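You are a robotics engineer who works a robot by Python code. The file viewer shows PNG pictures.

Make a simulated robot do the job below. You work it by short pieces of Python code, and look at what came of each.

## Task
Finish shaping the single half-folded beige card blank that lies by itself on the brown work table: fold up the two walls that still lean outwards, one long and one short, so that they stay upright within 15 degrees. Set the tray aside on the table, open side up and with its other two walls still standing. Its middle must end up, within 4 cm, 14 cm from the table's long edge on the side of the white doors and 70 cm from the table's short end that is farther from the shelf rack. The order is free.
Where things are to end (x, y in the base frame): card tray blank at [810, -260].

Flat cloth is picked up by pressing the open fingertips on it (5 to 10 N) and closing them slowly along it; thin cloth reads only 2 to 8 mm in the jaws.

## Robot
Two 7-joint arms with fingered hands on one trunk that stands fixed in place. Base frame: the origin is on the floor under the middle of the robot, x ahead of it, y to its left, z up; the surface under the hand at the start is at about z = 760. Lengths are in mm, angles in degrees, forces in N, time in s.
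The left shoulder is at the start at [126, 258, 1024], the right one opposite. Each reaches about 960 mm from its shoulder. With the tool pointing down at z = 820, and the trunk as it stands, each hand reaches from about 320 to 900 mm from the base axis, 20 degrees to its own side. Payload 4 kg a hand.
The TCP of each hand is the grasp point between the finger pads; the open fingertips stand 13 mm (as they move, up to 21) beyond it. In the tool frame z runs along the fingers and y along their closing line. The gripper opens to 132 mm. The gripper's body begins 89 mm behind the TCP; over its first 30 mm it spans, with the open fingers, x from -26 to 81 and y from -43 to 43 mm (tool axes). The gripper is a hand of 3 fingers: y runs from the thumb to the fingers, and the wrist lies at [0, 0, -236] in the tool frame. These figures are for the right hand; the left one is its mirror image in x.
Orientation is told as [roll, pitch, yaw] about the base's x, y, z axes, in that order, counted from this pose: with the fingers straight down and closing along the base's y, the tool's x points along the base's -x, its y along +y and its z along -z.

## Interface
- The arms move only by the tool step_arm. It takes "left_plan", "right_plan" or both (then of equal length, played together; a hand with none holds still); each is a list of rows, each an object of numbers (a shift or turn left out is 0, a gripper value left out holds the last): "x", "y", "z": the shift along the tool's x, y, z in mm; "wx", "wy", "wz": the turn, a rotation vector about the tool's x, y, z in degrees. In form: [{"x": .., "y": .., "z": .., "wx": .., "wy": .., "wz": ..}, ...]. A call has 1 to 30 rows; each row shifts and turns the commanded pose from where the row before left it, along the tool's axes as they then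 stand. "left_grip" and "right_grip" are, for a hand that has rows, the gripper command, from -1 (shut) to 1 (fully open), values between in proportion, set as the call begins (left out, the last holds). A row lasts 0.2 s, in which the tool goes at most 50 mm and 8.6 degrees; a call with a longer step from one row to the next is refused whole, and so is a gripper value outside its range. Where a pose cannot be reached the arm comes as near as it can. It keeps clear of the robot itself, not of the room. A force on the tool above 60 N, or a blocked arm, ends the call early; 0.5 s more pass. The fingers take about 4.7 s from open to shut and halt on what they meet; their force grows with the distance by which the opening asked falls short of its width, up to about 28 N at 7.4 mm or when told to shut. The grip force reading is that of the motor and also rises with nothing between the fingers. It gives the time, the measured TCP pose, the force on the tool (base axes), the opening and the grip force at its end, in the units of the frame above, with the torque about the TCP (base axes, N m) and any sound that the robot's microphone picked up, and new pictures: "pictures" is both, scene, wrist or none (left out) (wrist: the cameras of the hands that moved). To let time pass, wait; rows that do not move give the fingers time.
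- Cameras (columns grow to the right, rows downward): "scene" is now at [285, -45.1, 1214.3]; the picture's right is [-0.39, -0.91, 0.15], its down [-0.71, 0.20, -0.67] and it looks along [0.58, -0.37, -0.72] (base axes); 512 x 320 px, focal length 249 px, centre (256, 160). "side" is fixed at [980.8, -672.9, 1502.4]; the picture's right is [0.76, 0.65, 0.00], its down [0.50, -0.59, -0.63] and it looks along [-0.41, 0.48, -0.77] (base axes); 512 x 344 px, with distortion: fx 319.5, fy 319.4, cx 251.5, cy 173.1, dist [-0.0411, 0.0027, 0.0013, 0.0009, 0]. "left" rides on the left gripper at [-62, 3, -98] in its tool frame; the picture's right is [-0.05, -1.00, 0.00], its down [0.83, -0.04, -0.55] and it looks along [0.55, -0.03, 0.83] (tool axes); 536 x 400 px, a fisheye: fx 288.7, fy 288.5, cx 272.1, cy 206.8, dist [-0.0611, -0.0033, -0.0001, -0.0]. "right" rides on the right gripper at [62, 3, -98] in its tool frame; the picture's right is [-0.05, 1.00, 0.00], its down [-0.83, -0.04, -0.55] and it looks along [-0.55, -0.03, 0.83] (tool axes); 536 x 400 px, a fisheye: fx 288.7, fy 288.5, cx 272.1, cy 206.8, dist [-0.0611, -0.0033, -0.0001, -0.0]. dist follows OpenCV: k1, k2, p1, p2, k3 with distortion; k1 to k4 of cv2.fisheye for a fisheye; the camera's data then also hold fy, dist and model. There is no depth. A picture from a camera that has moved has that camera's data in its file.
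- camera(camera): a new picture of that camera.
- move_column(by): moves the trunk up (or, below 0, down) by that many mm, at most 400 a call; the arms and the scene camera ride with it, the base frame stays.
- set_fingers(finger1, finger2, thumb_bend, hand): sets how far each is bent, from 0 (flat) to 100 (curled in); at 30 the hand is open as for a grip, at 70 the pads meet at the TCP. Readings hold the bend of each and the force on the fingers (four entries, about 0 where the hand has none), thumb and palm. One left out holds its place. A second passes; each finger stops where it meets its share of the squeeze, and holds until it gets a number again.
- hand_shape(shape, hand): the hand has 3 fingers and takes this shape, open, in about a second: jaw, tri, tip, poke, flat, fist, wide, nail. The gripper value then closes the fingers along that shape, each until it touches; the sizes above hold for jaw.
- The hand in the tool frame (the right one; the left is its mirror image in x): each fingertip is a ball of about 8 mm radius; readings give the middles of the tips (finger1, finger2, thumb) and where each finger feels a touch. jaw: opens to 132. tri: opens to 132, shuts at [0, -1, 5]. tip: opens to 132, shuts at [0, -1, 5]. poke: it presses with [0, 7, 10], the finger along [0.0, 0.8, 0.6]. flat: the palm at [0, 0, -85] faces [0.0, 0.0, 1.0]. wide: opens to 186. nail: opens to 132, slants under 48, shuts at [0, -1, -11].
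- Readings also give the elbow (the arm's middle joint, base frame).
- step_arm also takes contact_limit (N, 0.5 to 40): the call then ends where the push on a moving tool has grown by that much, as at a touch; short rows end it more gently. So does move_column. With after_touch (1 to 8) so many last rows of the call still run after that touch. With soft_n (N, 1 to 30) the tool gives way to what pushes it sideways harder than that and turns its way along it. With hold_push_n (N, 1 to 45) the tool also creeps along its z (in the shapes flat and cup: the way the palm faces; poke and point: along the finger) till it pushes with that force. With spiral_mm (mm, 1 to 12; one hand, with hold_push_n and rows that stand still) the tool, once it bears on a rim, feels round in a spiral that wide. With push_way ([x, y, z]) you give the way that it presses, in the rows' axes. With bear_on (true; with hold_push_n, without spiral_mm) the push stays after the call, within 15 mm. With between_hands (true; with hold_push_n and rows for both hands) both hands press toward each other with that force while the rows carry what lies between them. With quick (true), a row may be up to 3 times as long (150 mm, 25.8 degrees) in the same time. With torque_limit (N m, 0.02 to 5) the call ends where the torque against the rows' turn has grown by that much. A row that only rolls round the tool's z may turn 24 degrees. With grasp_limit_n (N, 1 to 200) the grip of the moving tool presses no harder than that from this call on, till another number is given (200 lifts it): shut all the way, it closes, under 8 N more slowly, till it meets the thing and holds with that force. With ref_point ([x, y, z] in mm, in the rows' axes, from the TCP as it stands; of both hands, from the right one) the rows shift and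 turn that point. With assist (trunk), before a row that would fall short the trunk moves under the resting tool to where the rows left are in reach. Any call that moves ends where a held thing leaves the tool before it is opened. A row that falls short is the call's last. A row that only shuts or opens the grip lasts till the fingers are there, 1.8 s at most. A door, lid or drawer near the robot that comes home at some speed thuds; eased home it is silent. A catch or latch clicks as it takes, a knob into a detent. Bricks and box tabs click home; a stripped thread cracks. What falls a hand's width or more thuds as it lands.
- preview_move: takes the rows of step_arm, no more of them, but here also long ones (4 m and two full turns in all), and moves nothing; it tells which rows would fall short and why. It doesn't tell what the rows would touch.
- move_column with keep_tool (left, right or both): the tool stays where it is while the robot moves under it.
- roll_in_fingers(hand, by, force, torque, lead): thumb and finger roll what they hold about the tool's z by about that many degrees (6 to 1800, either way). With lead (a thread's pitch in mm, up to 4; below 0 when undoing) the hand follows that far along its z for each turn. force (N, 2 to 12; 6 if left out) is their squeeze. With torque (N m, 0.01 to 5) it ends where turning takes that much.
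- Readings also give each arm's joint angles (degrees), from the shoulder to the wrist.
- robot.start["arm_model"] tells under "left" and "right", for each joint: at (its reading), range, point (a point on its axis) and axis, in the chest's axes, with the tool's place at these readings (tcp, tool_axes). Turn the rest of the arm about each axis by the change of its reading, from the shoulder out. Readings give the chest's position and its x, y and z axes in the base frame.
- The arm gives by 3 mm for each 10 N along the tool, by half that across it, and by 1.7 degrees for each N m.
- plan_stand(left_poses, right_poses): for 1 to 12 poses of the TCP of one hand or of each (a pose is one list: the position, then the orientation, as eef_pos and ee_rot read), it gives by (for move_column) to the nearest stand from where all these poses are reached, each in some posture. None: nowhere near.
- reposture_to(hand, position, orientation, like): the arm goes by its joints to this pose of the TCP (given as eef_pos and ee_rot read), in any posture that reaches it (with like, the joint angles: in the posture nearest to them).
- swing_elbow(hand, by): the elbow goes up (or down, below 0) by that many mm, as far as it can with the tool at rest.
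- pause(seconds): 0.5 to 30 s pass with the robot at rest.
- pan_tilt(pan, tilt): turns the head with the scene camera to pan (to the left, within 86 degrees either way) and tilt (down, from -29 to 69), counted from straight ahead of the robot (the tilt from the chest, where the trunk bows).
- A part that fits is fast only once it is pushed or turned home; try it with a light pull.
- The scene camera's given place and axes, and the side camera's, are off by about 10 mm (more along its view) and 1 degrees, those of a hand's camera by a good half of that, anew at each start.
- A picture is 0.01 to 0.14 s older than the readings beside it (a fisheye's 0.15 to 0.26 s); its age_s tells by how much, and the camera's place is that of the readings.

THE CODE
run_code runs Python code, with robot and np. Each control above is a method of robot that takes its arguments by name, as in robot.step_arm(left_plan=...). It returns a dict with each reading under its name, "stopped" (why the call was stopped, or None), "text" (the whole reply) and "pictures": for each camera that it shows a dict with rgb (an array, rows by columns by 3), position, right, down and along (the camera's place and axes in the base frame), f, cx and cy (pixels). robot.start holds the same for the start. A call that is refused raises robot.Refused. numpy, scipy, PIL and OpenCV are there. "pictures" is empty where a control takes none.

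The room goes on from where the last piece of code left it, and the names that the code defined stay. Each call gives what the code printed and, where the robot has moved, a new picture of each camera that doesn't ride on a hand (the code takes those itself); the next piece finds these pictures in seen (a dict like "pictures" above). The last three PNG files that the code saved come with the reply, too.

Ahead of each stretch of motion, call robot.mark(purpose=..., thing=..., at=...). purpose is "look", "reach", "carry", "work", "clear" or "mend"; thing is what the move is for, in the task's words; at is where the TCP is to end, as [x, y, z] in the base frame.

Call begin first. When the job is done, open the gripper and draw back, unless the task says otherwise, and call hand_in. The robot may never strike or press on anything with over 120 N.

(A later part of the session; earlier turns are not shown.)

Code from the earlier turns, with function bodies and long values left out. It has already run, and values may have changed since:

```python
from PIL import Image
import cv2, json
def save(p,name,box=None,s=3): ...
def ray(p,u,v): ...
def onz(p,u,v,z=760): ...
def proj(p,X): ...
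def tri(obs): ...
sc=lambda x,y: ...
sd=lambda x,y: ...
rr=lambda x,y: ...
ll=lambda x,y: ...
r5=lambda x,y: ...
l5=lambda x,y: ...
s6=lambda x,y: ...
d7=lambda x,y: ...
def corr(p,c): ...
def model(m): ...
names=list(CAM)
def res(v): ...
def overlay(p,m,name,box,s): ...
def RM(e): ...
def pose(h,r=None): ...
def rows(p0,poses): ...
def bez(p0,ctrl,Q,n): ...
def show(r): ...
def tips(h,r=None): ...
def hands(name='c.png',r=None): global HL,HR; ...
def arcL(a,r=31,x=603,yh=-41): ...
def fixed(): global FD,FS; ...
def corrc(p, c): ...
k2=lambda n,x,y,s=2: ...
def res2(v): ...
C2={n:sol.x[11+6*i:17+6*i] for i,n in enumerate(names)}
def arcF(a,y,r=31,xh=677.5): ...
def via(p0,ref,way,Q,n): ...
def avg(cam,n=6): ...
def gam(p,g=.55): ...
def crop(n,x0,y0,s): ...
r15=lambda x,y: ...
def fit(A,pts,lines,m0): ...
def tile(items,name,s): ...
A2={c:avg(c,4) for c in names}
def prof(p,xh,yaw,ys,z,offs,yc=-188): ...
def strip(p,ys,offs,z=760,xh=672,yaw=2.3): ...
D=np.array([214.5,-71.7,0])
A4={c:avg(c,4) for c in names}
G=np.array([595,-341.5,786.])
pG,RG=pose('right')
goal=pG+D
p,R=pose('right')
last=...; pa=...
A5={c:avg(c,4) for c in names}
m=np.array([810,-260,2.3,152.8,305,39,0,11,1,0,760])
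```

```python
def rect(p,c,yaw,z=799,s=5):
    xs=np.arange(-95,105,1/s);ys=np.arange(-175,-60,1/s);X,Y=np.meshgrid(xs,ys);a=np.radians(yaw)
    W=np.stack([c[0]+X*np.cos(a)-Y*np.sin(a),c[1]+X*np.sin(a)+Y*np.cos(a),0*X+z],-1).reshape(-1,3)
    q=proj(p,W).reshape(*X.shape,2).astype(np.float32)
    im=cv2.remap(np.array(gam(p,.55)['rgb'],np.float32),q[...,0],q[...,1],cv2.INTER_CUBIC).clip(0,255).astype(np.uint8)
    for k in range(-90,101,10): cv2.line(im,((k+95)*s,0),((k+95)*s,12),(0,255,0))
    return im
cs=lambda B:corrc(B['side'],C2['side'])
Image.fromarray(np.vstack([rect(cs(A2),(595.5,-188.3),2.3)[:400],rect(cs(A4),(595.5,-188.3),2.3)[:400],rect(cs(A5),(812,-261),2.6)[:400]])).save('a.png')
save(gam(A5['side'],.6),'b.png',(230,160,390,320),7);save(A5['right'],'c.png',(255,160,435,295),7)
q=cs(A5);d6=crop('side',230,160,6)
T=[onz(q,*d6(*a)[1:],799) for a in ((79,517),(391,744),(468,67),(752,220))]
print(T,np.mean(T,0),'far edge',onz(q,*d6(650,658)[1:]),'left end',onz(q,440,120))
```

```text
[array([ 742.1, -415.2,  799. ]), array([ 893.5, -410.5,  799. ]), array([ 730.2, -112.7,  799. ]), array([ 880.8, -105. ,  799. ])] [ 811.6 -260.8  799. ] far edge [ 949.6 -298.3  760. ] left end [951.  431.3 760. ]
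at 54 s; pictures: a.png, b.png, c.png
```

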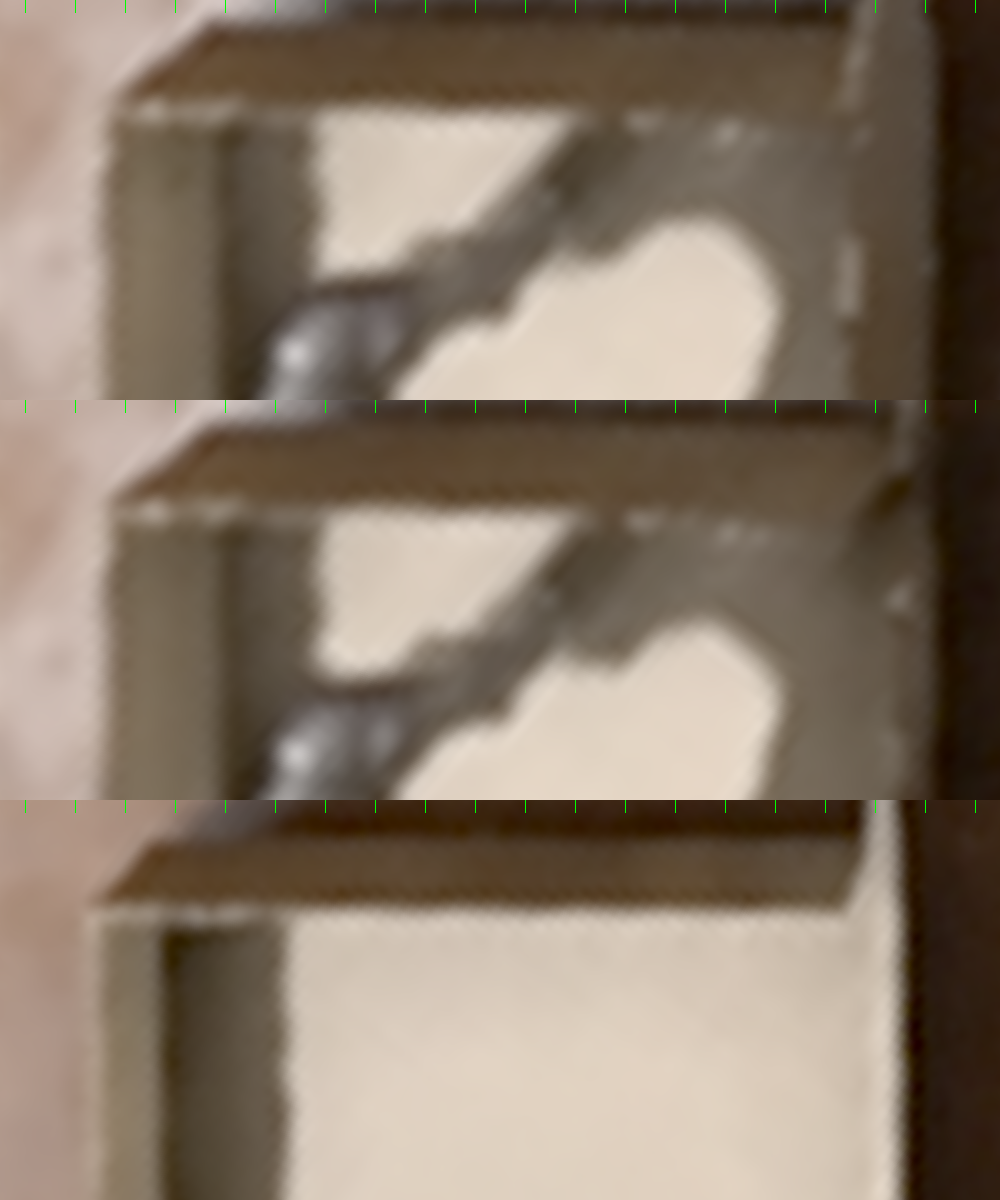

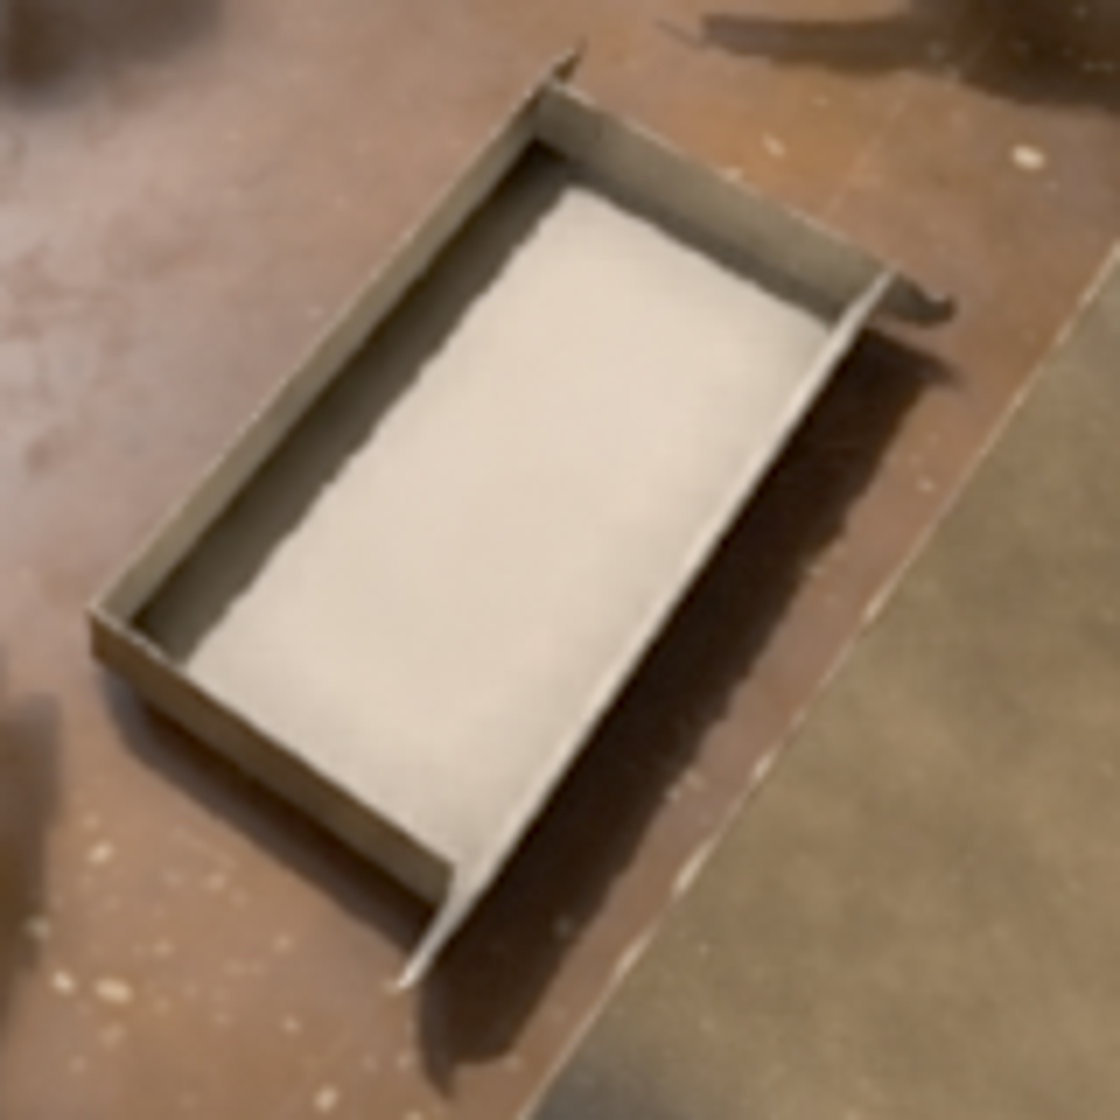

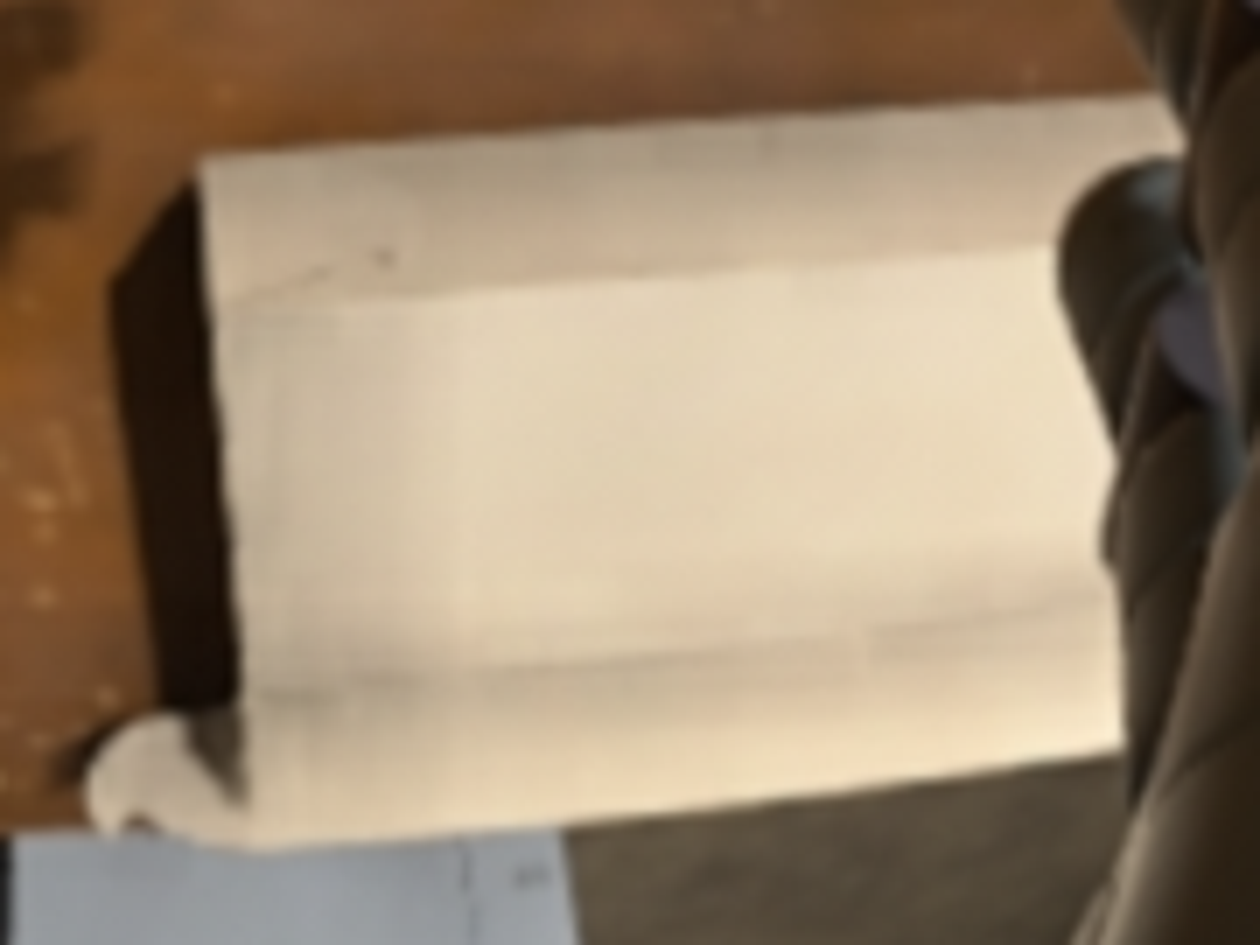

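```python
def sprof(p,c,yaw,xs,ys,z=799):
    X,Y=np.meshgrid(xs,ys);a=np.radians(yaw)
    W=np.stack([c[0]+X*np.cos(a)-Y*np.sin(a),c[1]+X*np.sin(a)+Y*np.cos(a),0*X+z],-1).reshape(-1,3)
    q=proj(p,W).reshape(*X.shape,2).astype(np.float32)
    return cv2.remap(np.array(p['rgb'],np.float32).mean(2),q[...,0],q[...,1],cv2.INTER_CUBIC).mean(0)
def edge(p,lo,hi,ys):
    xs=np.arange(lo,hi,.05);g=sprof(p,(812,-261),2.6,xs,ys);h=(g[:20].mean()+g[-20:].mean())/2
    return round(float(xs[np.argmin(abs(g-h))]),2)
def rep(p): print('long wall top outer',edge(p,80,92,np.arange(-150,-100,.5)),edge(p,80,92,np.arange(-100,130,.5)),'end of standing wall near its top',edge(p,68,81,np.arange(-157.5,-155.5,.2)))
rep(cs(A5))
last=robot.pause(seconds=6)
A6={'side':avg('side',4)};rep(cs(A6))
xs=np.arange(-82,-58,1.);print(np.c_[xs,sprof(cs(A6),(812,-261),2.6,xs,np.arange(-100,130,.5))].T)
xs=np.arange(72,92,1.);print(np.c_[xs,sprof(cs(A6),(812,-261),2.6,xs,np.arange(-100,130,.5))].T)
```

```text
long wall top outer 84.4 84.05 end of standing wall near its top 75.65
long wall top outer 84.4 84.05 end of standing wall near its top 75.65
[[-82.  -81.  -80.  -79.  -78.  -77.  -76.  -75.  -74.  -73.  -72.  -71.
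  -70.  -69.  -68.  -67.  -66.  -65.  -64.  -63.  -62.  -61.  -60.  -59. ]
 [ 92.2  92.3  93.5  96.   98.7  98.7  93.   82.2  70.5  62.3  58.5  57.8
   58.2  58.9  59.3  59.   56.6  50.5  40.7  29.   18.6  12.1   9.8  10.2]]
[[ 72.   73.   74.   75.   76.   77.   78.   79.   80.   81.   82.   83.
   84.   85.   86.   87.   88.   89.   90.   91. ]
 [151.1 149.9 148.4 147.2 147.3 150.3 156.9 165.8 173.2 173.5 160.5 131.8
   93.1  54.7  25.3   8.6   3.2   3.8   5.5   6.3]]
at 60 s; pictures: scene, side
```

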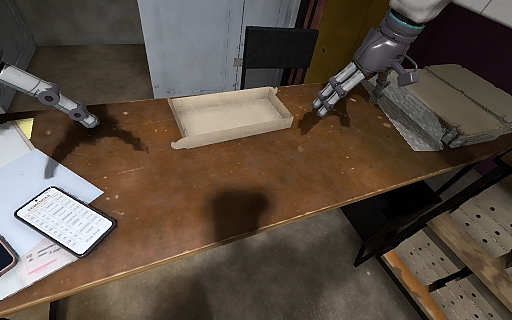

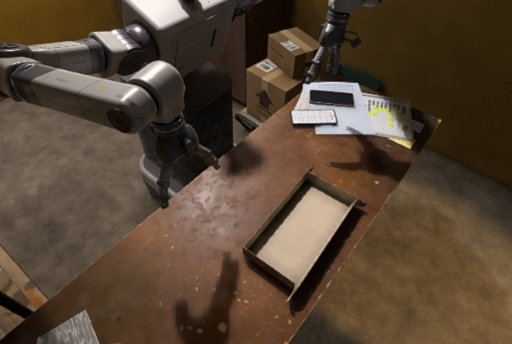

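Request:
hand_in()

```text
Handed in.
```

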